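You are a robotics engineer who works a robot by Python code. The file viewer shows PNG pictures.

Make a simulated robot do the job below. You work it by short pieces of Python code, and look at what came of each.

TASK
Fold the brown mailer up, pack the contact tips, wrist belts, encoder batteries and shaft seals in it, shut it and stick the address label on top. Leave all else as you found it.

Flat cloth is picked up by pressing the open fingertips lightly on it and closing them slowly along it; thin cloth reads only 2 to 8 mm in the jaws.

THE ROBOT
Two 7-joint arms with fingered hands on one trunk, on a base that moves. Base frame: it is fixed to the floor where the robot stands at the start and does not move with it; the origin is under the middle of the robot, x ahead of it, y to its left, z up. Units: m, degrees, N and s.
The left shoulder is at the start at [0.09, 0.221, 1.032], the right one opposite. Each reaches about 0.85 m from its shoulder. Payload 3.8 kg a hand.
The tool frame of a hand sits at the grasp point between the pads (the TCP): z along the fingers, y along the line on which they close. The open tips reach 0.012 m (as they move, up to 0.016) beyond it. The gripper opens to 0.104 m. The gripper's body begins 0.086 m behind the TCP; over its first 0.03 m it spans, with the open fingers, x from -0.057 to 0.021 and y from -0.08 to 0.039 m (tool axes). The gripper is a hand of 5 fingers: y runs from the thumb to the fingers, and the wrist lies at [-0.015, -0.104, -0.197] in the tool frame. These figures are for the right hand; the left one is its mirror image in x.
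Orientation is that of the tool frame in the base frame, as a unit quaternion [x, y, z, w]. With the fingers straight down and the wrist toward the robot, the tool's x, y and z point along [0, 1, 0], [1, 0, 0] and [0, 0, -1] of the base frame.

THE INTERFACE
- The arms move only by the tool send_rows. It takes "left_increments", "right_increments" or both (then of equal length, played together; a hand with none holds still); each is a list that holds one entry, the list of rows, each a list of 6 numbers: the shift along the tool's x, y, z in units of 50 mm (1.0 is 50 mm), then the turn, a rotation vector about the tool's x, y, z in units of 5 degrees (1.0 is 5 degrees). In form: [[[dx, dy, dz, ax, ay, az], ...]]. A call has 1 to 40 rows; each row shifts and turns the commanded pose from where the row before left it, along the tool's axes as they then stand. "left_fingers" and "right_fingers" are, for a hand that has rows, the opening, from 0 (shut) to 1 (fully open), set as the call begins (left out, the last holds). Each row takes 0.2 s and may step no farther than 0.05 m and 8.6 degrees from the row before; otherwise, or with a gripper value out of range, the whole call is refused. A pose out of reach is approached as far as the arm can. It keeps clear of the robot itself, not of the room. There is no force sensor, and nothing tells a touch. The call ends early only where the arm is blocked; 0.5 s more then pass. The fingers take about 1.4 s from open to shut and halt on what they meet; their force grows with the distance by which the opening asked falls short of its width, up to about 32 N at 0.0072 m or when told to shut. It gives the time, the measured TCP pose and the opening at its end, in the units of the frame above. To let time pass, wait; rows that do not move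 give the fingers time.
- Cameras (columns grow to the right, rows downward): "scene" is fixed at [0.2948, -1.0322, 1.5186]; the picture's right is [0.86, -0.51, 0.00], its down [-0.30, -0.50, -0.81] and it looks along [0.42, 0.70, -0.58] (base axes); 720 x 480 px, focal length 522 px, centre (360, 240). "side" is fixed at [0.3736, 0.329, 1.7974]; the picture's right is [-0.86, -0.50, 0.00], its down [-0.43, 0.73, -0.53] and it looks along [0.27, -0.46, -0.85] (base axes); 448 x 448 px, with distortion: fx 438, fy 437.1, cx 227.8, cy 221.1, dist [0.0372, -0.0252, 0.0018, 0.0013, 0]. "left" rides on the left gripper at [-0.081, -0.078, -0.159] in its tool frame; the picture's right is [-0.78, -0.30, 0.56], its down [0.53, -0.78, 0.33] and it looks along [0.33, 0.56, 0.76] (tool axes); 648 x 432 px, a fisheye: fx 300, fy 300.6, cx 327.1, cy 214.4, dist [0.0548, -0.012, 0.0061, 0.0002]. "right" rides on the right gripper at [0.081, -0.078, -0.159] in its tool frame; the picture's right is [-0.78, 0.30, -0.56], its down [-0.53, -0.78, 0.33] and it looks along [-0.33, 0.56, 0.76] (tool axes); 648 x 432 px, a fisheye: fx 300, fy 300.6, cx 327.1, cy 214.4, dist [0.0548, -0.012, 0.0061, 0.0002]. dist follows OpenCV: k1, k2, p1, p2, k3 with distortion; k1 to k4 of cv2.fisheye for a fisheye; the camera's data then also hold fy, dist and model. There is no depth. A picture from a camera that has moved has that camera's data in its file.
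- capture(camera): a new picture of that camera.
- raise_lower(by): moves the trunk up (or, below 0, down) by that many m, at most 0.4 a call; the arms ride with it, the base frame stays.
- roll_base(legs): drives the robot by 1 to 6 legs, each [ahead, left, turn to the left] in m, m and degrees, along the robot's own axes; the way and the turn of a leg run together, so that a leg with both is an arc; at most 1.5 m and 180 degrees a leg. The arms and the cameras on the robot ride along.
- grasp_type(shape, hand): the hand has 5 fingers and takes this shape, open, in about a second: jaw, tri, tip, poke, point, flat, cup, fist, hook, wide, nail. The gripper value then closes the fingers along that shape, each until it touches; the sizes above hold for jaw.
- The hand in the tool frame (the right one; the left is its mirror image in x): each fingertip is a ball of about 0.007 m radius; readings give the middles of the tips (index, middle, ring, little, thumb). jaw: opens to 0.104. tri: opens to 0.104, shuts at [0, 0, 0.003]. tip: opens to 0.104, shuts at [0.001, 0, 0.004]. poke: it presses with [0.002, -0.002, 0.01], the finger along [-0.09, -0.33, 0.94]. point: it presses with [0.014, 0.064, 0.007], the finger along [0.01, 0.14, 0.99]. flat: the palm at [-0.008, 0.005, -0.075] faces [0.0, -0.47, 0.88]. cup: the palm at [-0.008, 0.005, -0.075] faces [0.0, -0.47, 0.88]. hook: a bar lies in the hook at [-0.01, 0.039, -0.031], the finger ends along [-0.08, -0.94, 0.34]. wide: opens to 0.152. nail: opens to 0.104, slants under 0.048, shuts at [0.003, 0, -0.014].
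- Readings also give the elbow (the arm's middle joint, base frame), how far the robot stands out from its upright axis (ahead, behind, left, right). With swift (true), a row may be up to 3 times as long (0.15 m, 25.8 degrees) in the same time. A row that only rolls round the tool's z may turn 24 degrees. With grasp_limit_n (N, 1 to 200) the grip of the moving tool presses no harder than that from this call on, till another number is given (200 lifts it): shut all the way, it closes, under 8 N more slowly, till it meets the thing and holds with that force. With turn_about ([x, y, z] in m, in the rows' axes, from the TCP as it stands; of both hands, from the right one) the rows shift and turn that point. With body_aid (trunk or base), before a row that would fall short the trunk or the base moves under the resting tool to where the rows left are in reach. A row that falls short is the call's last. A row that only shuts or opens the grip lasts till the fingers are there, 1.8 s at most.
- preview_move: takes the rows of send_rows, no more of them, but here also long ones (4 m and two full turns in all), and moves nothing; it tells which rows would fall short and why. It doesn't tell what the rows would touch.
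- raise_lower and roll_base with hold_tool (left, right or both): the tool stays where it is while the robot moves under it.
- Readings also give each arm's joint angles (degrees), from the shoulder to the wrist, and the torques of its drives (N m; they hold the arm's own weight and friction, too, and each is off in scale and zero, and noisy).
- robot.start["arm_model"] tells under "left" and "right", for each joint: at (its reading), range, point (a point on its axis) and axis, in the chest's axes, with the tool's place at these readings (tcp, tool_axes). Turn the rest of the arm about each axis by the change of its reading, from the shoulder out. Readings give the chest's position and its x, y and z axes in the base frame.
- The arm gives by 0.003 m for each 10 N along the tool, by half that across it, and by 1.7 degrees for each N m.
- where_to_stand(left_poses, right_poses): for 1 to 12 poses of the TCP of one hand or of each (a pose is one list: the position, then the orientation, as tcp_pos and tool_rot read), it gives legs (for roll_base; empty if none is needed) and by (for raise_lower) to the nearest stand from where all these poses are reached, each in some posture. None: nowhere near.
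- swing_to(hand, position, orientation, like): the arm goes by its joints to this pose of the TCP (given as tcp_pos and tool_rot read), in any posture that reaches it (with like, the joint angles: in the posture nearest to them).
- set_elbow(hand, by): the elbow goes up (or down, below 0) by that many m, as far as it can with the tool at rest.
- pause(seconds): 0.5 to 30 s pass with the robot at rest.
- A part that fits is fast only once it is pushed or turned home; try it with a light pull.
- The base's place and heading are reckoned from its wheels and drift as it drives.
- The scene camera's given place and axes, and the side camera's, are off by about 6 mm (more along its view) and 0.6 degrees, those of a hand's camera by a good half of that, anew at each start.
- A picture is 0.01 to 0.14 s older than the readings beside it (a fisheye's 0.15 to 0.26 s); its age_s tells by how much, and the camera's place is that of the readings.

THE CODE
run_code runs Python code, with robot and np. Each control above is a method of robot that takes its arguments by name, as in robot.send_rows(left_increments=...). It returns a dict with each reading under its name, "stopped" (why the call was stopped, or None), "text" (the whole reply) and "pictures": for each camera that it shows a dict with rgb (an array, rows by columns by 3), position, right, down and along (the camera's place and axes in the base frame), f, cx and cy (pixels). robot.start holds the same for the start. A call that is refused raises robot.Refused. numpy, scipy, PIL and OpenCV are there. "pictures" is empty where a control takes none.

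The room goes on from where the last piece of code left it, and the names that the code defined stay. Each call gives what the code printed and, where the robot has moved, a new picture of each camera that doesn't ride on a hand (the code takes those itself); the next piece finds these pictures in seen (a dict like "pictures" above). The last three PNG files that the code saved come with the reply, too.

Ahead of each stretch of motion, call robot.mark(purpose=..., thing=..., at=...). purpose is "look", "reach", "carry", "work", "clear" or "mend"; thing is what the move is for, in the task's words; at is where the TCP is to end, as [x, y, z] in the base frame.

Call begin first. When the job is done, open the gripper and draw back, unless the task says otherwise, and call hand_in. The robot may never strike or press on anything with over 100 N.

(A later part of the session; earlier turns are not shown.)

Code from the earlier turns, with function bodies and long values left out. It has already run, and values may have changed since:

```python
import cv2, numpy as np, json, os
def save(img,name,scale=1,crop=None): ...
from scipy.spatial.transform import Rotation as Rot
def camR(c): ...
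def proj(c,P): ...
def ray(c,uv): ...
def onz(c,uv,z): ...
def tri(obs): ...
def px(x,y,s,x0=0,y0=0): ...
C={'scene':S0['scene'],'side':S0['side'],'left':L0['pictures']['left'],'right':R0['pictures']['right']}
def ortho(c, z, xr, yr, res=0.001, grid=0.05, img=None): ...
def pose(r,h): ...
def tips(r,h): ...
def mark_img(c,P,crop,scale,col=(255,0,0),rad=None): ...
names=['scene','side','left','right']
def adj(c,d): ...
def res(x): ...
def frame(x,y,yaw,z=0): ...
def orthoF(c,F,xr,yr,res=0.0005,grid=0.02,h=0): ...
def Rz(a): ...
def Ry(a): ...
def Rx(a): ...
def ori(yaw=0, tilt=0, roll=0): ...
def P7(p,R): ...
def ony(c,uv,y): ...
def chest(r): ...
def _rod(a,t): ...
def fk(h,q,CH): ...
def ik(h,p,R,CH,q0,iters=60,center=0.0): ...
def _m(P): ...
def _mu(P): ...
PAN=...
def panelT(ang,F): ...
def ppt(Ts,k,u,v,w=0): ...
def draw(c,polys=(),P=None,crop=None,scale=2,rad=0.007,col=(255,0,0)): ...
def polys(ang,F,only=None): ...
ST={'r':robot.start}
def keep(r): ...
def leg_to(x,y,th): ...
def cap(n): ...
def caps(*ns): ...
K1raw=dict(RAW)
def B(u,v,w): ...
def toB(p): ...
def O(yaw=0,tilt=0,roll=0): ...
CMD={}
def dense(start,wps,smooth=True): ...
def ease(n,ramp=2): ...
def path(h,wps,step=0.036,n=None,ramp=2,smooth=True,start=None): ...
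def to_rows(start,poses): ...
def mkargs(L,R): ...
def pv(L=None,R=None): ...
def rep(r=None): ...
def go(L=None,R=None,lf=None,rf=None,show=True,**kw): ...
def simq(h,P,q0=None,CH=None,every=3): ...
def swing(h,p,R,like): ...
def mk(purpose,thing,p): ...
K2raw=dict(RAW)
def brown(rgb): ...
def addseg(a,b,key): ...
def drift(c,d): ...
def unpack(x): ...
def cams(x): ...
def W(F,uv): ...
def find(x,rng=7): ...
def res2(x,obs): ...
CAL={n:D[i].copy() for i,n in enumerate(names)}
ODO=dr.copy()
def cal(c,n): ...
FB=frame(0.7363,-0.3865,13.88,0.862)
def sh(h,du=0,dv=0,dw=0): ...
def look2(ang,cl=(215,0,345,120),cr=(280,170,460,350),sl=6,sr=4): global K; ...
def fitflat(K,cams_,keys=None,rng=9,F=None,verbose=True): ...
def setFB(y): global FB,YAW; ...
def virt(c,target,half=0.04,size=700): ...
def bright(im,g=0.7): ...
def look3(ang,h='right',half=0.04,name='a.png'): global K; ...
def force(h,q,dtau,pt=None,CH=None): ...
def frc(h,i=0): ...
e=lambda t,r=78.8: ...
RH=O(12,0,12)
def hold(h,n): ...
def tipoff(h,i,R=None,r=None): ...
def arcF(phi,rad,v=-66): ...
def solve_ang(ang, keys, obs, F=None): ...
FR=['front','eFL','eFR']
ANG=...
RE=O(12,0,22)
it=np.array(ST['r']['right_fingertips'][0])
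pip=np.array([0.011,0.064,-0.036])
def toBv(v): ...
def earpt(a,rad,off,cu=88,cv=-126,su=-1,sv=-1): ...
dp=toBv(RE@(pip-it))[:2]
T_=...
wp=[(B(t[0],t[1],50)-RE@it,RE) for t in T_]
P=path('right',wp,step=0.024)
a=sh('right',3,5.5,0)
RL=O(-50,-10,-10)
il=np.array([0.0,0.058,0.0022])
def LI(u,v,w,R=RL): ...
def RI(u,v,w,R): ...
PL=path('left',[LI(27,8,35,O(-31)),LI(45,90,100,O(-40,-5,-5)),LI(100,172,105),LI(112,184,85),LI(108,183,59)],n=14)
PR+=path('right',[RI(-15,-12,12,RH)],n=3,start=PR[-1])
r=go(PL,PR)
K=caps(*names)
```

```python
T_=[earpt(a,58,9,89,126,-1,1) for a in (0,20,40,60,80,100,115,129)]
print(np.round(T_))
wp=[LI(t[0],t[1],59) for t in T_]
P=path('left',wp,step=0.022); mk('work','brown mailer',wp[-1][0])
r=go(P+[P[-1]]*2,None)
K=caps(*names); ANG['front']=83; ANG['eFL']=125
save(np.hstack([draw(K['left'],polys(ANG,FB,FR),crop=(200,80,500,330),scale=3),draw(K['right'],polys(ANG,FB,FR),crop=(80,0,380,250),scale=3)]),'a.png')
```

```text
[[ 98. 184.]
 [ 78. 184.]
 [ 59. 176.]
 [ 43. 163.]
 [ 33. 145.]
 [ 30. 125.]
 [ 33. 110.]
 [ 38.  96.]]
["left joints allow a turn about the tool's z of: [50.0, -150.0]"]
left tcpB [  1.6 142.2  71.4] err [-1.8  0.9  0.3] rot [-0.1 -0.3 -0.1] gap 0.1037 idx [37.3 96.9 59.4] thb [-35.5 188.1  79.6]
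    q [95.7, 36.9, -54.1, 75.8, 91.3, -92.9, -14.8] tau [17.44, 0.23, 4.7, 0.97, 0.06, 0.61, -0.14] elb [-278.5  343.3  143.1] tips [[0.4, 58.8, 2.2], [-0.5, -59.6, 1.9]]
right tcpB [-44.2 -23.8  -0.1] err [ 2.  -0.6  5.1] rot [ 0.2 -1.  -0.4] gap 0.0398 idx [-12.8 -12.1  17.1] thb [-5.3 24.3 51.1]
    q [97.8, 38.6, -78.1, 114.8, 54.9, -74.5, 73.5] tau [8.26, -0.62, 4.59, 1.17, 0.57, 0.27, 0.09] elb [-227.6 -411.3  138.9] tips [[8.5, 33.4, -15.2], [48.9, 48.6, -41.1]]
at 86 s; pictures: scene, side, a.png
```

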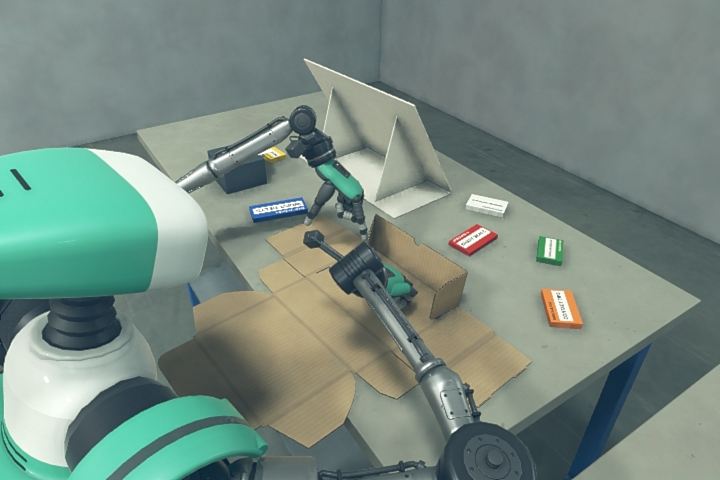

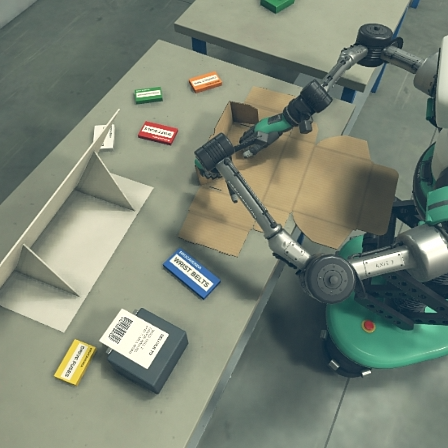

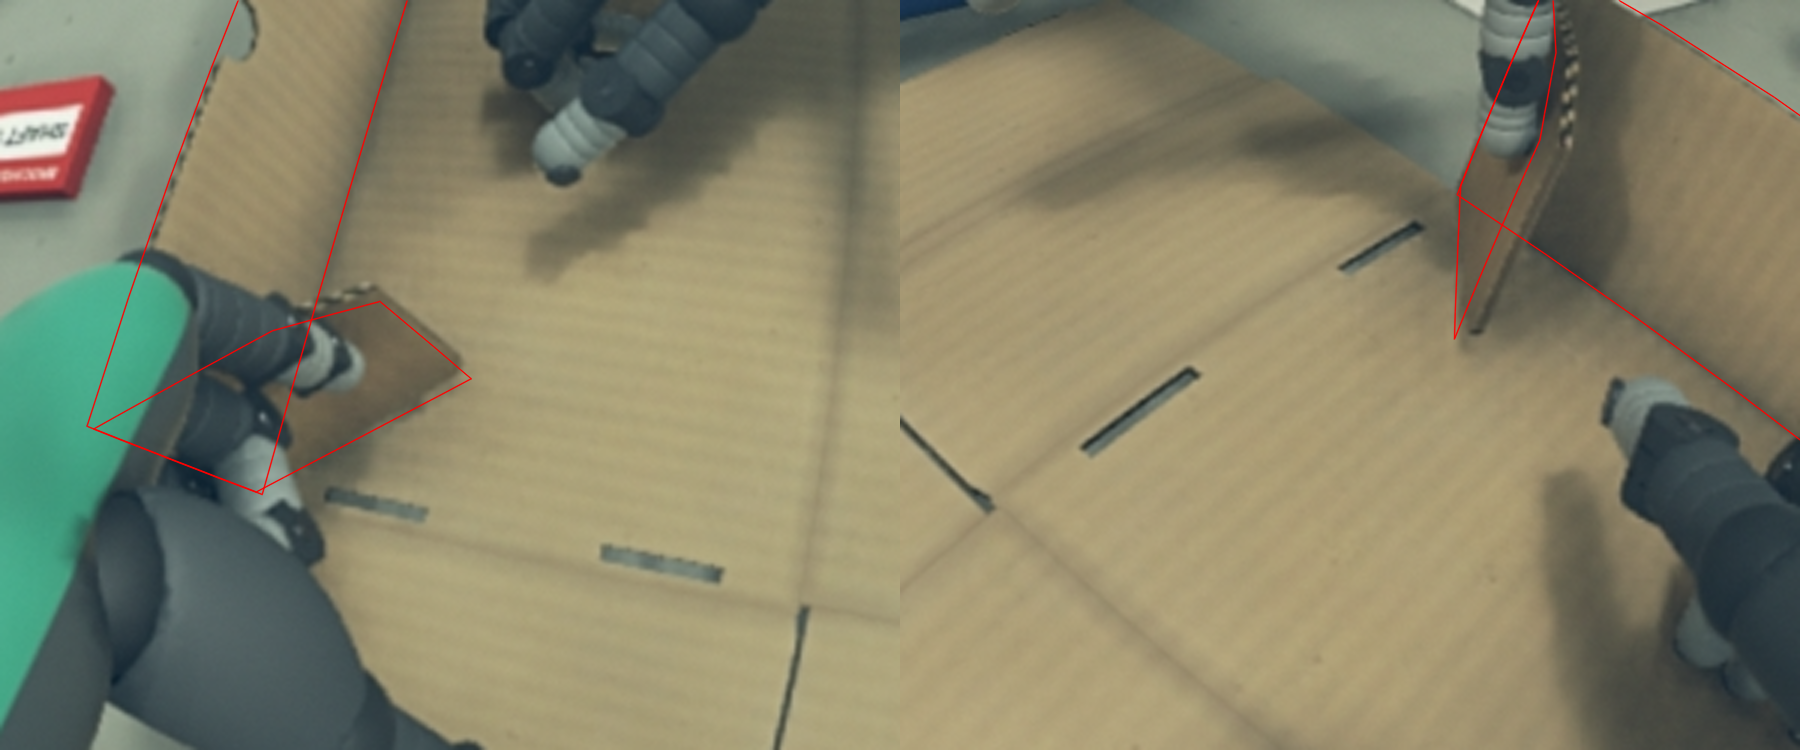

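```python
Cc={n:drift(adj(C[n],CAL[n]),-ODO) for n in names}     # start pictures in the present wheel frame
K1={n:cal(K1raw[n],n) for n in('left','right')}
PK={}
obs={'red':[[(Cc['scene'],px(330,308,7,430,180)),(Cc['side'],px(466,596,8,80,60)),(K1['left'],px(751,211,2))],
            [(Cc['scene'],px(475,382,7,430,180)),(Cc['side'],px(528,488,8,80,60)),(K1['left'],px(796,180,2)),(K1['right'],px(493,35,2))],
            [(Cc['scene'],px(278,510,7,430,180)),(Cc['side'],px(788,548,8,80,60)),(K1['left'],px(847,238,2)),(K1['right'],px(434,68,2))],
            [(Cc['scene'],px(130,432,7,430,180)),(Cc['side'],px(733,660,8,80,60)),(K1['left'],px(797,269,2)),(K1['right'],px(385,43,2))]],
'orange':[[(Cc['scene'],px(782,760,7,430,180)),(Cc['side'],px(920,242,8,80,60)),(K1['left'],px(993,134,2)),(K1['right'],px(589,180,2))],
          [(Cc['scene'],px(988,768,7,430,180)),(Cc['side'],px(868,155,8,80,60)),(K1['left'],px(1001,91,2)),(K1['right'],px(636,182,2))],
          [(Cc['scene'],px(1072,1005,7,430,180)),(Cc['side'],px(1084,90,8,80,60)),(K1['left'],px(1101,94,2)),(K1['right'],px(667,265,2))],
          [(Cc['scene'],px(842,992,7,430,180)),(Cc['side'],px(1140,172,8,80,60)),(K1['left'],px(1100,139,2)),(K1['right'],px(612,263,2))]],
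'green':[[(Cc['scene'],px(765,393,7,430,180)),(Cc['side'],px(446,328,8,80,60)),(K1['left'],px(823,106,2)),(K1['right'],px(573,54,2))],
         [(Cc['scene'],px(938,418,7,430,180)),(Cc['side'],px(435,236,8,80,60)),(K1['left'],px(843,80,2)),(K1['right'],px(616,67,2))],
         [(Cc['scene'],px(925,568,7,430,180)),(Cc['side'],px(648,214,8,80,60)),(K1['left'],px(912,89,2)),(K1['right'],px(617,113,2))],
         [(Cc['scene'],px(744,540,7,430,180)),(Cc['side'],px(660,305,8,80,60)),(K1['left'],px(894,117,2)),(K1['right'],px(571,101,2))]],
'white':[[(Cc['scene'],px(292,98,7,430,180)),(K1['left'],px(650,209,2))],
         [(Cc['scene'],px(552,152,7,430,180)),(Cc['side'],px(115,522,8,80,60)),(K1['left'],px(699,151,2))],
         [(Cc['scene'],px(514,234,7,430,180)),(Cc['side'],px(275,510,8,80,60)),(K1['left'],px(729,159,2))],
         [(Cc['scene'],px(250,174,7,430,180)),(Cc['side'],px(268,700,8,80,60)),(K1['left'],px(680,221,2))]],
'blue':[[(Cc['left'],px(857,318,2)),(Cc['right'],px(357,92,2))],[(Cc['left'],px(921,287,2)),(Cc['right'],px(401,130,2)),(Cc['side'],px(630,869,3.5))],
        [(Cc['left'],px(986,430,2)),(Cc['right'],px(265,207,2))],[(Cc['left'],px(912,459,2)),(Cc['right'],px(218,160,2))]]}
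for k,l in obs.items():
    Q=np.array([tri(o)[0] for o in l]); PK[k]=Q
    print(k,'centre',Q.mean(0),'sides',[round(float(np.linalg.norm(Q[i]-Q[(i+1)%4]))*1000) for i in range(4)],'B',toB(Q).round().tolist(), 'res',max(np.abs(tri(o)[1]).max() for o in l))
print(toB([[0.888,-0.183,0.86],[0.833,0.232,0.86],[0.927,-0.179,1.125]]))
K=caps(*names); save(np.hstack([virt(K['left'],PK['green'].mean(0),0.06,600)['rgb'],virt(K['left'],PK['white'].mean(0),0.06,600)['rgb'],virt(cal(K2raw['right'],'right'),PK['green'].mean(0),0.06,600)['rgb']]),'a.png')
```

```text
red centre [ 0.9811 -0.3495  0.8724] sides [55, 101, 53, 101] B [[316.0, 26.0, 10.0], [318.0, -29.0, 10.0], [218.0, -34.0, 12.0], [215.0, 19.0, 10.0]] res 2.9
orange centre [ 0.9761 -0.598   0.8742] sides [52, 91, 56, 92] B [[235.0, -199.0, 10.0], [273.0, -235.0, 12.0], [208.0, -300.0, 13.0], [168.0, -262.0, 14.0]] res 1.9
green centre [ 1.0947 -0.4622  0.8742] sides [48, 82, 47, 81] B [[383.0, -94.0, 12.0], [409.0, -134.0, 13.0], [338.0, -175.0, 13.0], [312.0, -135.0, 11.0]] res 2.9
white centre [ 1.1022 -0.2566  0.8747] sides [90, 57, 89, 53] B [[404.0, 118.0, 14.0], [448.0, 40.0, 11.0], [397.0, 16.0, 13.0], [357.0, 95.0, 13.0]] res 1.2
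blue centre [ 0.6624 -0.0215  0.8744] sides [56, 128, 55, 130] B [[78.0, 374.0, 8.0], [55.0, 323.0, 14.0], [-65.0, 368.0, 16.0], [-44.0, 419.0, 12.0]] res 0.8
[[202.2 174.8  -2. ]
 [215.8 593.2  -2. ]
 [241.3 172.4 263. ]]
at 86 s; pictures: a.png
```

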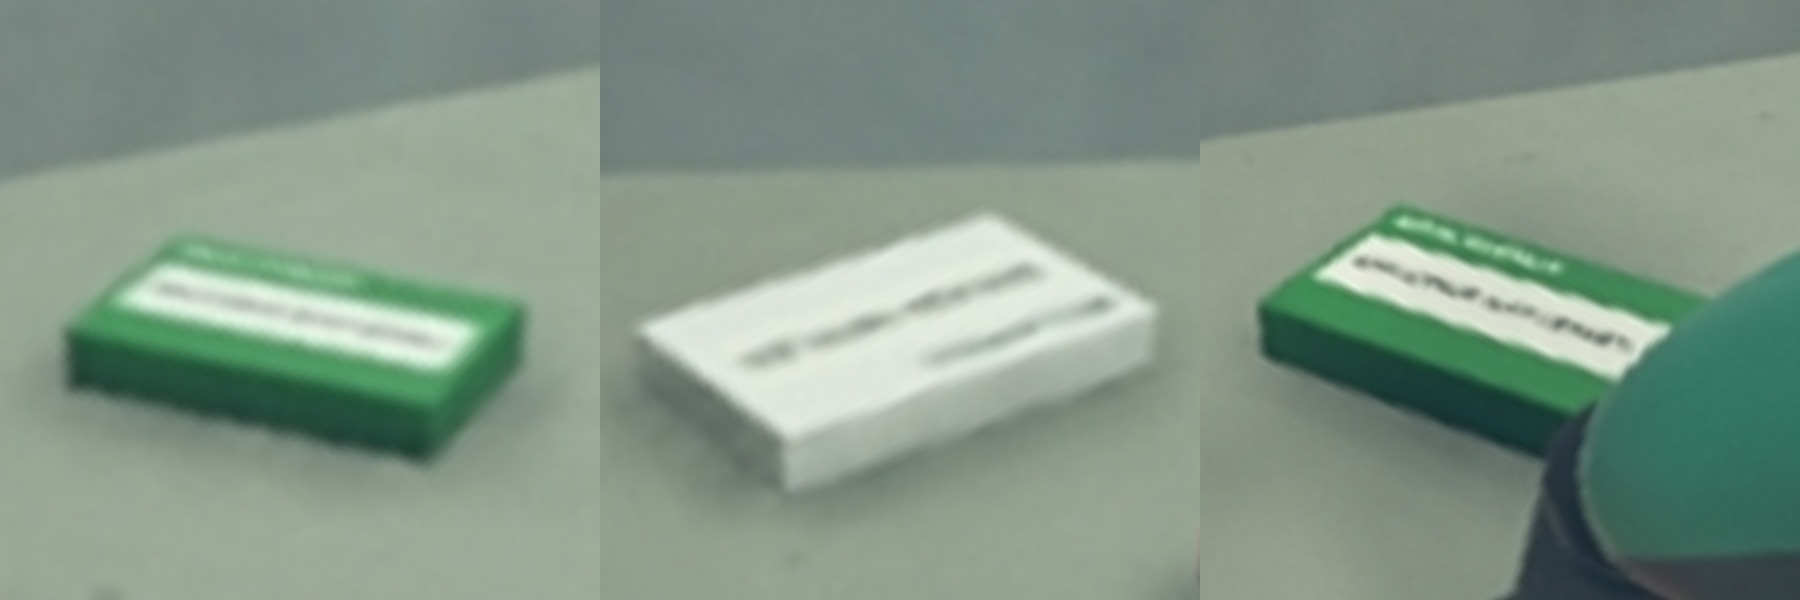

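```python
MCP=np.array([[13,33,-72],[-6,36,-72],[-25,33,-74],[-43,27,-80]])/1000; LP=[.043,.046,.042,.034]; LD=[.041,.044,.041,.036]
def handcaps(h,tp):
    tp=np.array(tp,float).copy(); s=1 if h=='right' else -1; tp[:,0]*=s; c=[]
    for i in range(4):
        d=tp[i]-MCP[i]; L=np.linalg.norm(d); e=d/L; a=LP[i]; b=LD[i]*(1 if L>0.07 else 0.92)
        n=np.cross(e,[1,0,0]); n/=np.linalg.norm(n)
        if L>=a+b: pp=MCP[i]+e*a
        else: x=(a*a-b*b+L*L)/(2*L); pp=MCP[i]+e*x+n*np.sqrt(max(a*a-x*x,0))
        nm=['idx','mid','rng','lit'][i]
        c+=[(nm+'P',MCP[i],pp,.009),(nm+'D',pp,tp[i],.0075),('palm',MCP[i]+[0,-.004,-.006],np.array([MCP[i][0]*.7-.004,-.048,-.116]),.0135)]
    tb=np.array([.006,-.036,-.098]); tm=tb+(tp[4]-tb)*0.42
    c+=[('thbB',tb,tm,.0145),('thb',tm,tp[4],.008),('wl',np.array([-.015,-.064,-.144]),np.array([-.015,-.09,-.178]),.04),('wr',np.array([-.015,-.104,-.197]),np.array([-.015,-.104,-.1971]),.05),
        ('cam',np.array([.085,-.085,-.169]),np.array([.085,-.085,-.1691]),.023),('cama',np.array([.085,-.085,-.169]),np.array([0,-.08,-.165]),.008)]
    M=np.array([s,1,1]); return [(n,a*M,b*M,r) for n,a,b,r in c]
def spheres(h,ps,tp,elbow=None):
    p,R=ps; S=[];Nn=[]
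    for n,a,b,r in handcaps(h,tp):
        k=max(1,int(np.linalg.norm(b-a)/0.006)+1)
        for t in np.linspace(0,1,k+1): S.append(np.r_[p+R@(a+(b-a)*t),r]); Nn.append(n)
    if elbow is not None:
        w=p+R@np.array([-.015*(1 if h=='right' else -1),-.104,-.197])
        for t in np.linspace(0,1,25): S.append(np.r_[w+(elbow-w)*t,0.03 if t<0.85 else 0.058]); Nn.append('fore')
    return np.array(S),np.array(Nn)
def dpoly(S,T,poly):
    q=(S[:,:3]-T[:3,3])@T[:3,:3]*1000; Pn=np.array(poly,float); A=Pn; Bq=np.roll(Pn,-1,0); d=Bq-A
    t=np.clip(((q[:,None,:2]-A)*d).sum(2)/(d*d).sum(1),0,1); de=np.linalg.norm(q[:,None,:2]-(A+t[...,None]*d),axis=2).min(1)
    cr=d[:,0]*(q[:,None,1]-A[:,1])-d[:,1]*(q[:,None,0]-A[:,0]); ins=(cr>=0).all(1)|(cr<=0).all(1); de[ins]=0
    return np.hypot(de,np.abs(q[:,2]+1))-1-S[:,3]*1000
def clear(h,ps,tp,ang,F=None,other=None,thr=8,elbow=None,skip=()):
    S,Nn=spheres(h,ps,tp,elbow); Ts=panelT(ang,FB if F is None else F); out=[]
    for k in PAN:
        if k in skip: continue
        d=dpoly(S,Ts[k],PAN[k][3])
        if d.min()<thr: out.append(k+':'+','.join('%s%d'%(n,round(d[Nn==n].min())) for n in dict.fromkeys(Nn[d<thr])))
    d=(S[:,2]-S[:,3]-0.86)*1000; on=S[:,0]+S[:,3]>0.499-0.0484*S[:,1]
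    if on.any() and d[on].min()<thr-4: out.append('table:%s%d'%(Nn[on][d[on].argmin()],d[on].min()))
    if other is not None:
        S2,N2=spheres('left' if h=='right' else 'right',*other); D=(np.linalg.norm(S[:,None,:3]-S2[None,:,:3],axis=2)-S[:,None,3]-S2[None,:,3])*1000
        i,j=np.unravel_index(D.argmin(),D.shape)
        if D.min()<35: out.append('HAND:%s-%s%d'%(Nn[i],N2[j],D.min()))
    return ' '.join(out)
def drawhand(c,S,**kw):
    im=draw(c,**kw); x0,y0=kw.get('crop',(0,0))[:2]; s=kw.get('scale',2); m=np.zeros(im.shape[:2],np.uint8)
    for q,uv in zip(S,proj(c,S[:,:3])):
        if (q[:3]-c['position'])@c['along']>0.03: cv2.circle(m,tuple(int(round(v)) for v in (uv-[x0,y0]+.5)*s-.5),int(q[3]/np.linalg.norm(q[:3]-c['position'])*c['f']*s),255,-1)
    cs,_=cv2.findContours(m,cv2.RETR_LIST,cv2.CHAIN_APPROX_NONE); cv2.drawContours(im,cs,-1,(255,255,0),1); return im
r=ST['r']; S=np.vstack([spheres(h,pose(r,h),r[h+'_fingertips'],np.array(r[h+'_elbow']))[0] for h in('left','right')])
save(np.hstack([drawhand(K['scene'],S,crop=(240,90,440,330),scale=3.5),drawhand(K['side'],S,crop=(180,50,380,290),scale=3.5)]),'a.png')
TP={'hookR':np.array(r['right_fingertips']),'nailL':np.array(r['left_fingertips'])}
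```

```text
at 86 s; pictures: a.png
```

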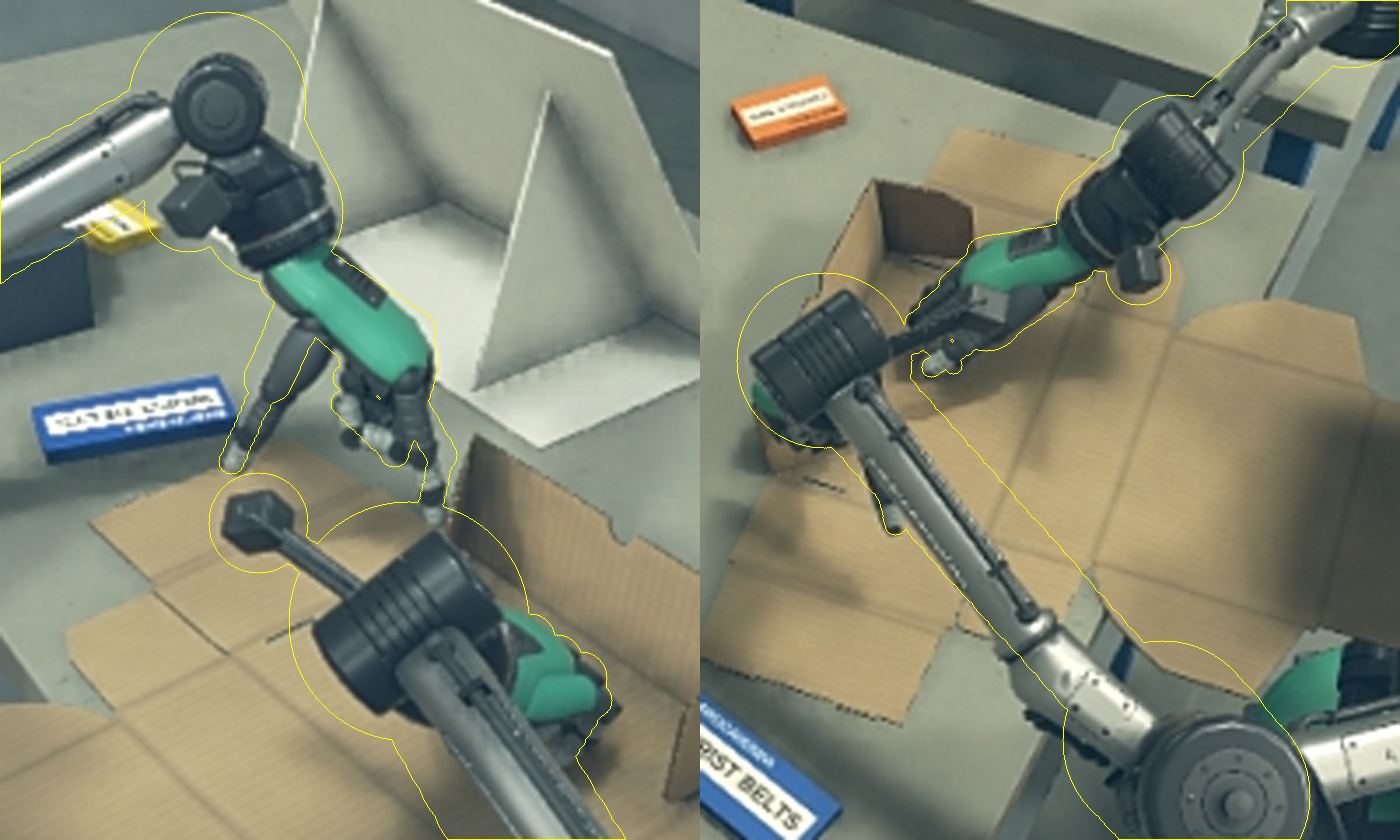

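```python
FBs=FB.copy(); FB=FBs.copy(); FB[:3,3]=B(70,0,0)
ANG.update(front=84,eFL=95,eFR=91)
RT=O(188,0,12)
Lh=(B(-252,62,2),O(-90))
st=(B(-46,-23,0),RH)
def arcT(phi,rad=60,v=-85): return RI(-329.5-rad*np.cos(np.radians(phi)),v,rad*np.sin(np.radians(phi)),RT)
wp=[(B(-60,-40,45),O(20,0,12)),(B(-170,-110,70),O(80,0,12)),(B(-300,-110,60),O(150,0,12)),RI(-418,-85,35,RT),RI(-418,-85,-14,RT),RI(-392,-85,-16,RT)]+[arcT(p) for p in (0,20,40,60,75,85)]
P=path('right',wp,start=st); q=ST['r']['right_joint angles']; CH=chest(ST['r'])
for i,ps in enumerate(P):
    q,ep,er,pts=ik('right',*ps,CH,q,center=0.03)
    if i%3==0 or i>len(P)-8: print(i,q.round(),'%.1f %.1f'%(ep*1000,er),toB(pts[3]).round(),clear('right',ps,TP['hookR'],ANG,other=(Lh,TP['nailL']),elbow=pts[3],skip=['tuck'] if i>len(P)-9 else []))
simq('left',path('left',[(B(-100,150,80),O(-70)),Lh]),every=100)
FB=FBs
```

```text
0 [100.  34. -77.  99.  62. -70.  60.] 0.0 0.0 [-289. -393.  147.] 
3 [101.  42. -71. 102.  78. -69.  37.] 0.0 0.0 [-307. -428.  156.] 
6 [ 98.  48. -66. 104.  94. -70.  11.] 0.0 0.0 [-325. -453.  151.] 
9 [ 95.  49. -62. 103. 107. -77. -11.] 0.0 0.0 [-332. -460.  144.] 
12 [ 94.  47. -60. 102. 116. -86. -27.] 0.0 0.0 [-326. -452.  139.] 
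15 [ 95.  44. -62. 103. 122. -94. -41.] 0.0 0.0 [-316. -439.  141.] 
18 [  99.   41.  -67.  105.  128. -100.  -53.] 0.0 0.0 [-306. -425.  149.] 
21 [ 103.   37.  -73.  109.  132. -103.  -63.] 0.0 0.0 [-294. -405.  164.] 
24 [ 107.   28.  -80.  116.  134. -102.  -71.] 0.0 0.0 [-276. -364.  176.] 
26 [ 108.   22.  -85.  117.  132. -102.  -79.] 0.0 0.0 [-268. -334.  181.] 
27 [106.  22. -90. 118. 127. -99. -82.] 0.0 0.0 [-268. -335.  168.] HAND:wr-palm34
28 [ 106.   23.  -92.  113.  126. -100.  -87.] 0.0 0.0 [-268. -335.  169.] HAND:wl-palm16
29 [ 110.   23.  -90.  112.  131. -102.  -87.] 0.0 0.0 [-269. -335.  189.] HAND:wl-palm33
30 [ 114.   22.  -89.  108.  134. -106.  -88.] 0.0 0.0 [-270. -334.  207.] 
31 [ 116.   22.  -90.  104.  135. -108.  -92.] 0.0 0.0 [-271. -331.  216.] 
32 [ 117.   21.  -91.  101.  135. -109.  -94.] 0.0 0.0 [-271. -329.  221.] 
l 0 [ 97.  38. -56.  76.  93. -92. -17.] err 0.0 0.0 elb [-352.   347.7  147.1]
l 10 [ 83.  58. -59. 123. 105. -74. -33.] err 0.0 0.0 elb [-434.2  416.3  114.5]
at 86 s; pictures: none, as the robot has not moved
```

```python
T_=[earpt(a,60,10,89,126,-1,1) for a in (110,92)]
PL=path('left',[LI(*T_[0],60),LI(*T_[1],62),LI(0,165,80),(B(-110,150,75),O(-75)),(B(-178,72,45),O(-90)),(B(-182,66,25),O(-90))],n=14)
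PL+=path('left',[(B(-182,66,-2),O(-90))],n=4,start=PL[-1])
a=sh('right',0,0,3); b=(a[0]+FB[:3,0]*0.070,a[1])
PR=hold('right',3)+path('right',[a],n=1)+path('right',[b],n=8,start=a)
mk('work','brown mailer',b[0])
r=go(PL,PR,lf=0.8); frc('left')
K=caps(*names); Fg=FB.copy(); Fg[:3,3]=B(68,0,0); setFB(fitflat(K,names,rng=16,keys=lambda A,k:A[0]<85,F=Fg)); rep()
save(draw(K['scene'],polys(ANG,FB),crop=(160,170,600,460),scale=3),'a.png')
```

```text
["left joints allow a turn about the tool's z of: [160.0, -60.0]", "right joints allow a turn about the tool's z of: [120.0, -120.0]"]
left tcpB [-181.8   65.2   11.6] err [ 0.2 -0.8 13.6] rot [-0.2 -0.8 -0. ] gap 0.0833 idx [-180.9   17.1    8.2] thb [-181.4  116.4    8.1]
    q [74.0, 54.7, -47.8, 123.0, 101.9, -80.1, -32.0] tau [1.24, 4.76, -4.74, -1.03, -1.98, -1.56, -0.44] elb [-362.7  408.4   88.9] tips [[0.9, 48.0, 3.6], [0.4, -51.3, 3.3]]
right tcpB [ 24.4 -21.5   0.5] err [0.6 1.6 2.7] rot [ 0.2 -0.8  0. ] gap 0.0398 idx [55.7 -9.6 17.6] thb [63.1 26.8 51.6]
    q [97.5, 33.3, -76.9, 98.4, 57.9, -69.4, 62.4] tau [12.32, 0.5, 6.89, 1.49, 0.2, -0.24, 0.04] elb [-217.1 -389.   138. ] tips [[8.5, 33.4, -15.2], [48.9, 48.6, -41.1]]
left F~ [-0.9  9.1 33.2]
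fit [ 0.7514 -0.3837  9.4158] 69 mad 1.0
left tcpB [-216.4   66.    11.6] err [ 0.2 -0.8 13.6] rot [-0.2 -0.8 -0. ] gap 0.0833 idx [-215.5   18.     8.2] thb [-215.9  117.3    8.1]
    q [74.0, 54.7, -47.8, 123.0, 101.9, -80.1, -32.0] tau [1.24, 4.76, -4.74, -1.03, -1.98, -1.56, -0.44] elb [-397.3  409.2   88.9] tips [[0.9, 48.0, 3.6], [0.4, -51.3, 3.3]]
right tcpB [-10.2 -20.7   0.5] err [0.6 1.6 2.7] rot [ 0.2 -0.8  0. ] gap 0.0398 idx [21.2 -8.8 17.6] thb [28.5 27.6 51.6]
    q [97.5, 33.3, -76.9, 98.4, 57.9, -69.4, 62.4] tau [12.32, 0.5, 6.89, 1.49, 0.2, -0.24, 0.04] elb [-251.7 -388.1  138. ] tips [[8.5, 33.4, -15.2], [48.9, 48.6, -41.1]]
at 90 s; pictures: scene, side, a.png
```

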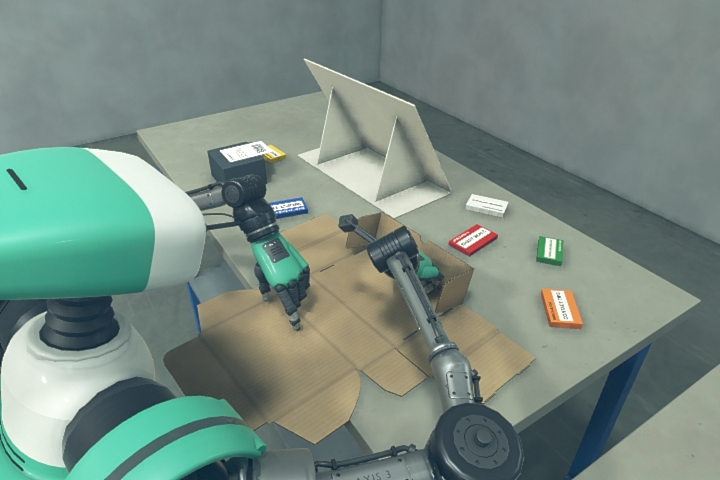

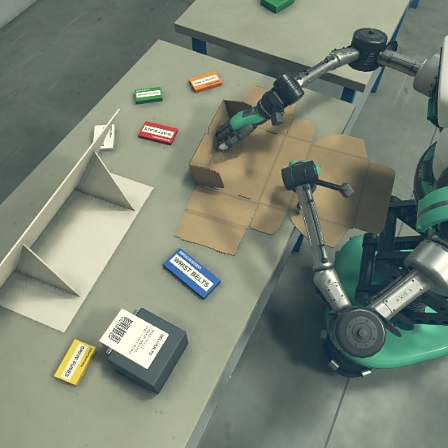

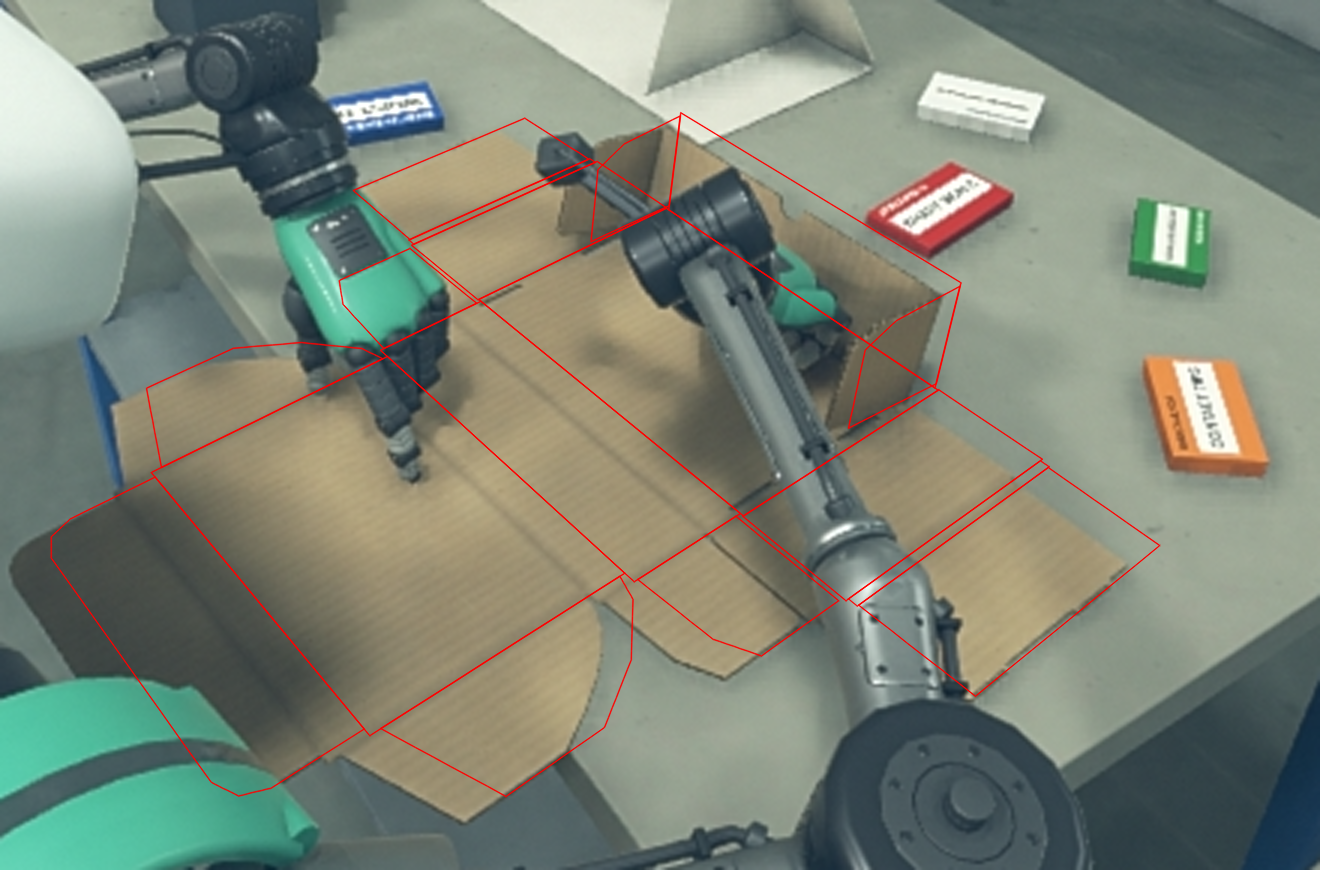

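```python
setFB(fitflat(K,names,rng=14,keys=lambda A,k:A[0]<85,F=FBs)); print(toB(FBs[:3,3])); rep()
s=70+toB(FBs[:3,3])[0]
a=sh('left',0,0,9.5); b=(a[0]+FB[:3,0]*s/1000,a[1]); c=(b[0]+[0,0,0.016],a[1]); d=(a[0]+[0,0,0.016],a[1]); e_=(a[0]-[0,0,0.006],a[1])
PL=hold('left',2)+path('left',[a],n=1)+path('left',[b],n=6,start=a)+path('left',[c,d,e_],n=8,start=b)
PR=path('right',[(B(5,-25,30),O(14,0,12)),(B(-40,-45,75),O(30,0,12)),(B(-100,-110,90),O(80,0,12)),(B(-200,-130,90),O(130,0,12))],n=17)
mk('mend','brown mailer',e_[0])
r=go(PL,PR); frc('left')
K=caps(*names); Fg=FB.copy(); Fg[:3,3]=B(s,0,0); setFB(fitflat(K,names,rng=16,keys=lambda A,k:A[0]<85,F=Fg)); rep()
save(draw(K['side'],polys(ANG,FB),crop=(150,60,420,270),scale=4),'a.png')
```

```text
fit [ 0.7264 -0.3875  9.551 ] 191 mad 0.59
[-9.3  0.5  0. ]
left tcpB [-191.    66.1   11.6] err [ 0.2 -0.8 13.6] rot [-0.2 -0.8 -0. ] gap 0.0833 idx [-190.1   18.1    8.2] thb [-190.4  117.4    8.1]
    q [74.0, 54.7, -47.8, 123.0, 101.9, -80.1, -32.0] tau [1.24, 4.76, -4.74, -1.03, -1.98, -1.56, -0.44] elb [-371.1  409.8   88.9] tips [[0.9, 48.0, 3.6], [0.4, -51.3, 3.3]]
right tcpB [ 15.  -21.1   0.5] err [0.6 1.6 2.7] rot [ 0.2 -0.8  0. ] gap 0.0398 idx [46.4 -9.2 17.6] thb [53.8 27.2 51.6]
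    q [97.5, 33.3, -76.9, 98.4, 57.9, -69.4, 62.4] tau [12.32, 0.5, 6.89, 1.49, 0.2, -0.24, 0.04] elb [-227.3 -387.9  138. ] tips [[8.5, 33.4, -15.2], [48.9, 48.6, -41.1]]
["left joints allow a turn about the tool's z of: [160.0, -60.0]", "right joints allow a turn about the tool's z of: [260.0, -100.0]"]
left tcpB [-191.5   66.4   11.2] err [-0.4 -0.6  9.7] rot [-0.1 -0.3  0.1] gap 0.0828 idx [-190.8   18.7    6.8] thb [-191.3  115.7    8.3]
    q [74.9, 55.0, -48.4, 123.1, 102.4, -79.9, -31.8] tau [4.63, 3.23, -2.59, -0.78, -1.28, -1.23, -0.22] elb [-370.1  409.4   89.4] tips [[0.7, 47.7, 4.5], [0.2, -49.3, 2.8]]
right tcpB [-199.7 -129.9   90.6] err [0.3 0.1 0.6] rot [-0.1 -0.2 -0.2] gap 0.0398 idx [-225.1 -107.5  107.1] thb [-261.2 -117.6  140.8]
    q [94.1, 40.9, -56.8, 104.2, 126.4, -105.6, -47.3] tau [12.76, 0.78, 8.11, 1.33, 0.82, 0.42, 0.11] elb [-247.5 -422.9  137. ] tips [[8.5, 33.4, -15.2], [48.9, 48.6, -41.1]]
left F~ [ 0.6  7.2 25.5]
fit [ 0.7981 -0.3763  8.4891] 22 mad 0.62
left tcpB [-265.3   62.4   11.2] err [-0.4 -0.6  9.7] rot [-0.1 -0.3  0.1] gap 0.0828 idx [-263.7   14.7    6.8] thb [-266.   111.7    8.3]
    q [74.9, 55.0, -48.4, 123.1, 102.4, -79.9, -31.8] tau [4.63, 3.23, -2.59, -0.78, -1.28, -1.23, -0.22] elb [-450.2  402.    89.4] tips [[0.7, 47.7, 4.5], [0.2, -49.3, 2.8]]
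right tcpB [-269.9 -134.1   90.6] err [0.3 0.1 0.6] rot [-0.1 -0.2 -0.2] gap 0.0398 idx [-295.7 -112.2  107.1] thb [-331.5 -122.9  140.8]
    q [94.1, 40.9, -56.8, 104.2, 126.4, -105.6, -47.3] tau [12.76, 0.78, 8.11, 1.33, 0.82, 0.42, 0.11] elb [-312.2 -427.9  137. ] tips [[8.5, 33.4, -15.2], [48.9, 48.6, -41.1]]
at 94 s; pictures: scene, side, a.png
```

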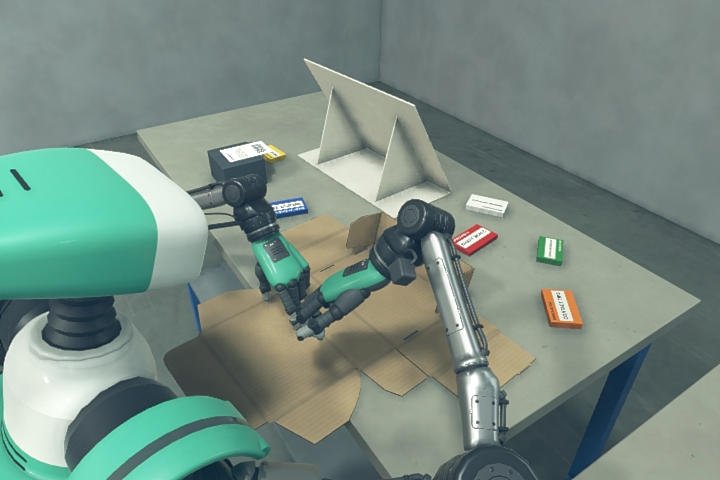

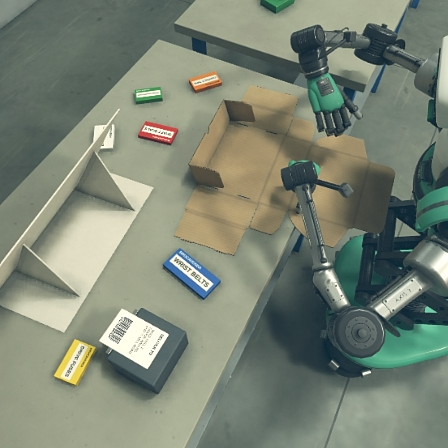

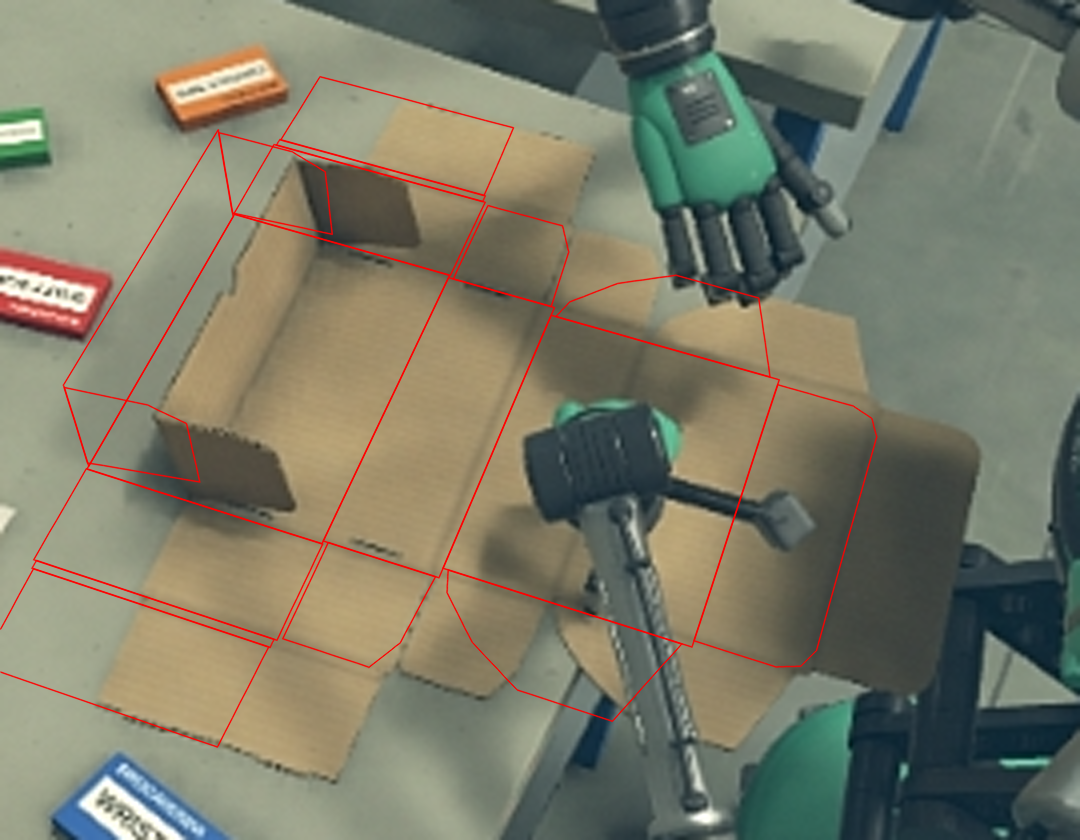

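```python
setFB(fitflat(K,names,rng=14,keys=lambda A,k:A[0]<85,F=FBs))
ANG.update(solve_ang(ANG,['front'],[(K['side'],'front',163.3,126,px(152,411,4,150,60)),(K['side'],'front',163.3,-126,px(297,160,4,150,60))]))
RD_=O(-90,-4)
a=LI(-188,2,3.5,RD_); b=LI(-128,2,3.5,RD_)
PL=path('left',[LI(-189,8,22,O(-90,-2)),LI(-188,2,18,RD_)],n=4); PL+=path('left',[a],n=2,start=PL[-1]); PL+=path('left',[b],n=6,start=a)
mk('mend','brown mailer',b[0])
r=go(PL,None,lf=1.0); frc('left')
K=caps(*names); Fg=FB.copy(); Fg[:3,3]=B(58,0,0); y=fitflat(K,names,rng=16,keys=lambda A,k:A[0]<85,F=Fg)
save(draw(K['side'],polys(ANG,frame(*y,0.862)),crop=(150,60,420,270),scale=3),'a.png')
```

```text
fit [ 0.7271 -0.3876  9.4528] 203 mad 0.42
{'front': np.float64(75.7)} [ 0.4  1.5 -0.6 -1.2]
["left joints allow a turn about the tool's z of: [140.0, -150.0]"]
left tcpB [-128.1   57.8   12.5] err [-0.1 -1.9  2.8] rot [-0.7  0.1 -0.5] gap 0.098 idx [-129.2    1.6    6.9] thb [-127.8  116.3   13.6]
    q [82.3, 44.0, -53.4, 107.7, 98.8, -85.7, -35.2] tau [11.97, 3.29, 3.34, -0.9, -1.17, -0.26, -0.07] elb [-322.8  373.4   93. ] tips [[-0.6, 56.4, 2.3], [-0.3, -58.5, 2.3]]
right tcpB [-200.2 -129.1   90.6] err [0.2 1.1 0.6] rot [-0.1 -0.2 -0.2] gap 0.0398 idx [-225.6 -106.8  107.1] thb [-261.7 -116.9  140.8]
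    q [95.4, 41.4, -58.0, 104.2, 127.1, -105.0, -47.7] tau [12.2, 0.53, 8.13, 1.04, 0.84, 0.43, 0.08] elb [-251.  -431.3  137.6] tips [[8.5, 33.4, -15.2], [48.9, 48.6, -41.1]]
left F~ [-1.  -0.4  8.3]
fit [ 0.7652 -0.3802  9.4556] 54 mad 0.53
at 98 s; pictures: scene, side, a.png
```

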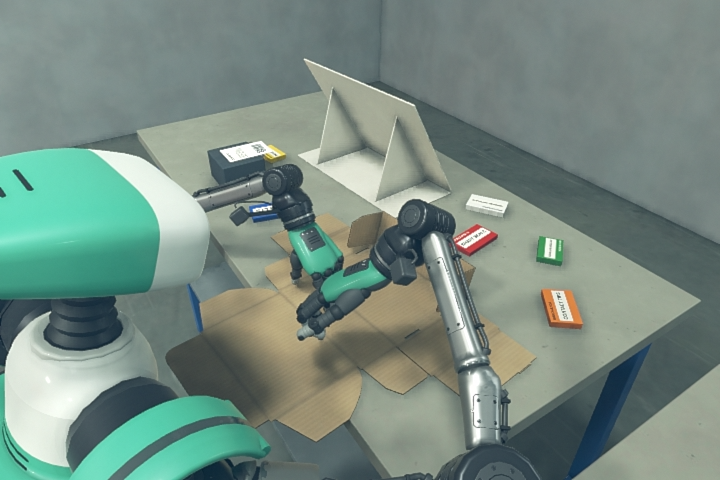

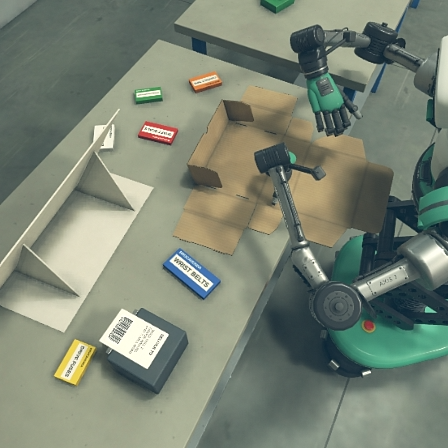

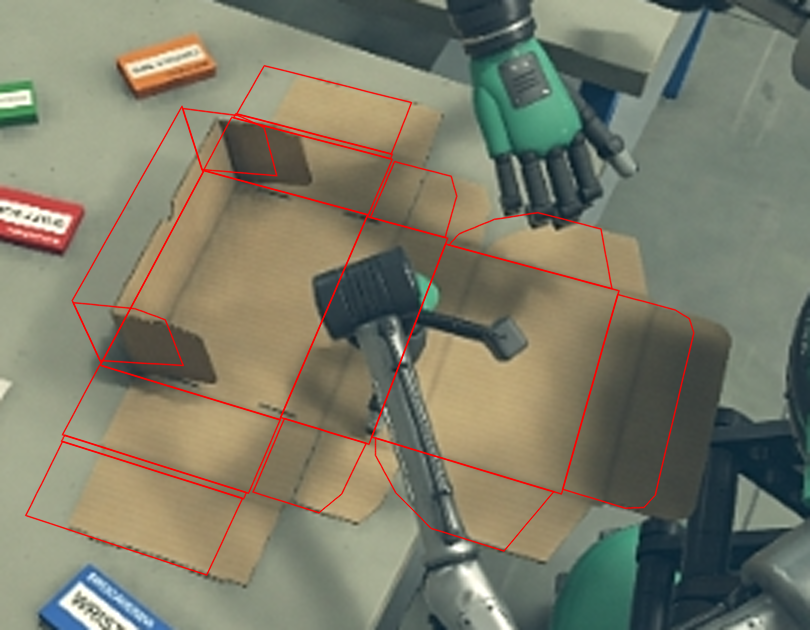

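```python
setFB(fitflat(K,names,rng=10,keys=lambda A,k:A[0]<85)); rep()
save(np.hstack([draw(K['side'],polys(ANG,FB,FR),crop=(165,75,285,205),scale=6),draw(K['left'],polys(ANG,FB,FR),crop=(150,0,410,260),scale=3)]),'a.png')
```

```text
fit [ 0.7302 -0.386   9.3824] 209 mad 0.48
left tcpB [-131.4   56.6   12.5] err [-0.  -1.9  2.8] rot [-0.7  0.1 -0.5] gap 0.098 idx [-132.4    0.4    6.9] thb [-131.3  115.1   13.6]
    q [82.3, 44.0, -53.4, 107.7, 98.8, -85.7, -35.2] tau [11.97, 3.29, 3.34, -0.9, -1.17, -0.26, -0.07] elb [-326.5  372.    93. ] tips [[-0.6, 56.4, 2.3], [-0.3, -58.5, 2.3]]
right tcpB [-203.3 -130.4   90.6] err [0.2 1.1 0.6] rot [-0.1 -0.2 -0.2] gap 0.0398 idx [-228.8 -108.1  107.1] thb [-264.8 -118.3  140.8]
    q [95.4, 41.4, -58.0, 104.2, 127.1, -105.0, -47.7] tau [12.2, 0.53, 8.13, 1.04, 0.84, 0.43, 0.08] elb [-253.8 -432.6  137.6] tips [[8.5, 33.4, -15.2], [48.9, 48.6, -41.1]]
at 98 s; pictures: a.png
```

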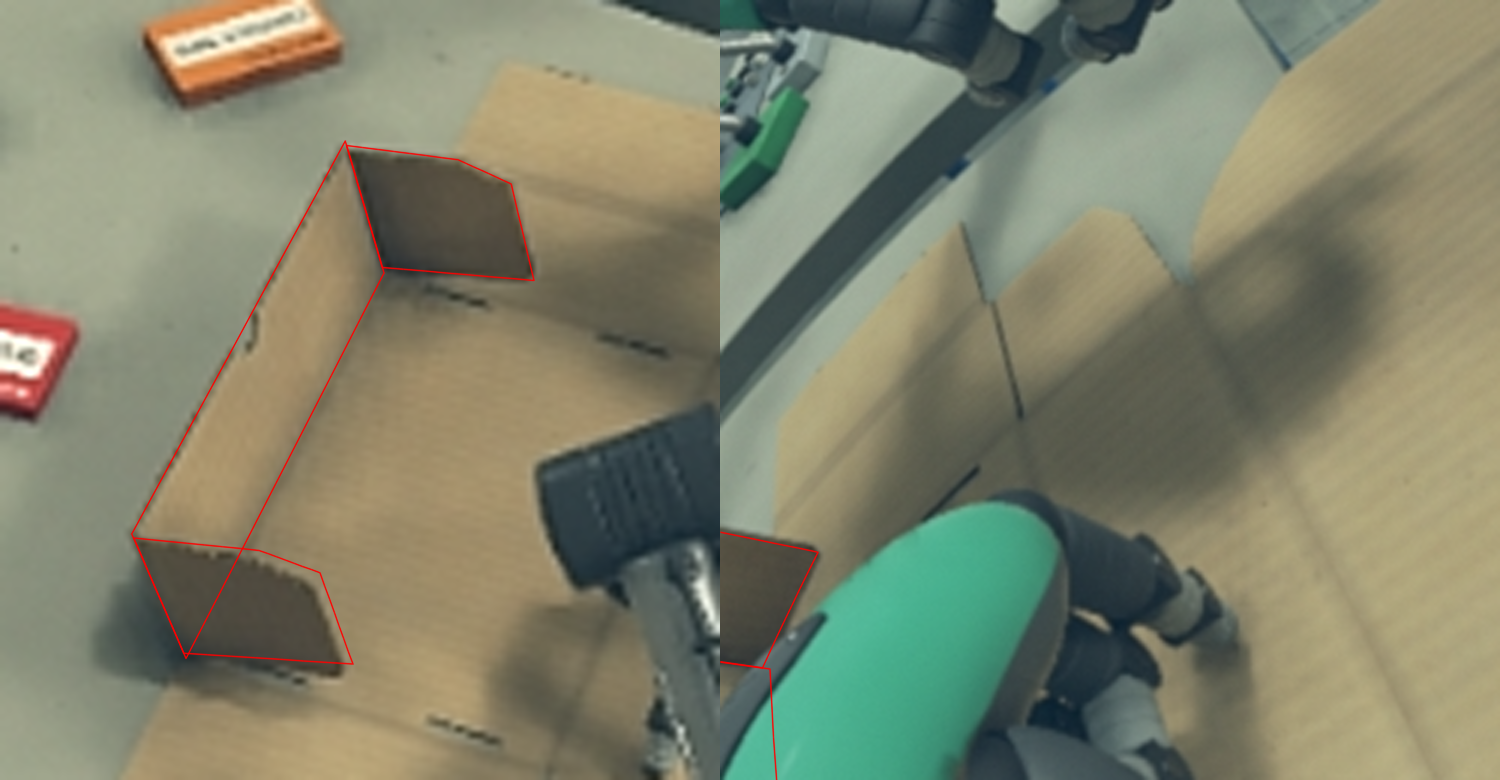

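```python
def roll(leg):
    r0=ST['r']['robot x, y, heading']; p0={h:pose(ST['r'],h) for h in CMD}
    r=keep(robot.roll_base(legs=[leg] if np.ndim(leg)==1 else leg)); r1=r['robot x, y, heading']
    dR=Rz(r1[2]-r0[2]); print('base',r1)
    dyaw=np.mean([np.degrees(Rot.from_matrix(pose(r,h)[1]@p0[h][1].T).as_rotvec()[2]) for h in CMD]); dR=Rz((dyaw+r1[2]-r0[2])/2)
    t=np.mean([pose(r,h)[0]-dR@p0[h][0] for h in CMD]+[np.r_[r1[:2],0]-dR@np.r_[r0[:2],0]],0); t[2]=0
    for h in CMD: CMD[h]=(dR@CMD[h][0]+t,dR@CMD[h][1])
    rep(r); return r
ANG.update(eFL=88)
RT=O(188,0,12); RLh=O(-90,0,-20)
print(toBv(RLh@np.array([0,0,-1.])))
PL=path('left',[LI(-140,2,25,O(-90,-2)),LI(-259,8,30,RLh)],n=9)
PR=path('right',[RI(-310,-100,90,O(165,0,12)),RI(-365,-88,60,RT)],n=9)
x=pv(PL,PR)
mk('reach','brown mailer',RI(-420,-88,60,RT)[0])
if 'every' in x['text']:
    r=go(PL,PR,show=False); r=roll([-0.055,0,0])
    K=caps(*names); print(fitflat(K,['left','right'],rng=10,keys=lambda A,k:A[0]<85),fitflat(K,['scene','side'],rng=10,keys=lambda A,k:A[0]<85))
    save(draw(K['right'],polys(ANG,FB),P=tips(r,'right'),scale=1.5),'a.png')
```

```text
[342.0201   0.     939.6926]
every row is in reach
["left joints allow a turn about the tool's z of: [150.0, -100.0]", "right joints allow a turn about the tool's z of: [80.0, -100.0]"]
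base [0.0916, -0.555, 13.3]
left tcpB [-314.2   61.8   31.3] err [ 1.1  0.4 -0.8] rot [-0.1  0.1 -0.2] gap 0.0973 idx [-316.1    4.5   28.7] thb [-315.1  120.3   29.1]
    q [75.4, 54.1, -48.2, 122.1, 117.1, -88.2, -20.9] tau [12.24, 2.64, 4.4, -0.41, 0.57, 0.38, -0.06] elb [-426.6  402.7   89. ] tips [[-0.7, 57.3, 3.1], [-0.3, -58.5, 2.3]]
right tcpB [-388.4  -82.3   42.9] err [1.7 1.3 0.1] rot [ 0.2  0.2 -0.2] gap 0.0398 idx [-420.7  -92.    59.6] thb [-431.  -128.    93.3]
    q [104.1, 21.5, -77.3, 117.5, 133.2, -107.0, -73.5] tau [11.47, 0.36, 8.04, 0.36, 1.02, -0.03, 0.13] elb [-265.6 -333.3  164.7] tips [[8.5, 33.4, -15.2], [48.9, 48.6, -41.1]]
fit [ 0.7256 -0.3801  9.9426] 49 mad 0.68
fit [ 0.7303 -0.3854  9.3791] 138 mad 0.27
[ 0.7256 -0.3801  9.9426] [ 0.7303 -0.3854  9.3791]
at 105 s; pictures: scene, side, a.png
```

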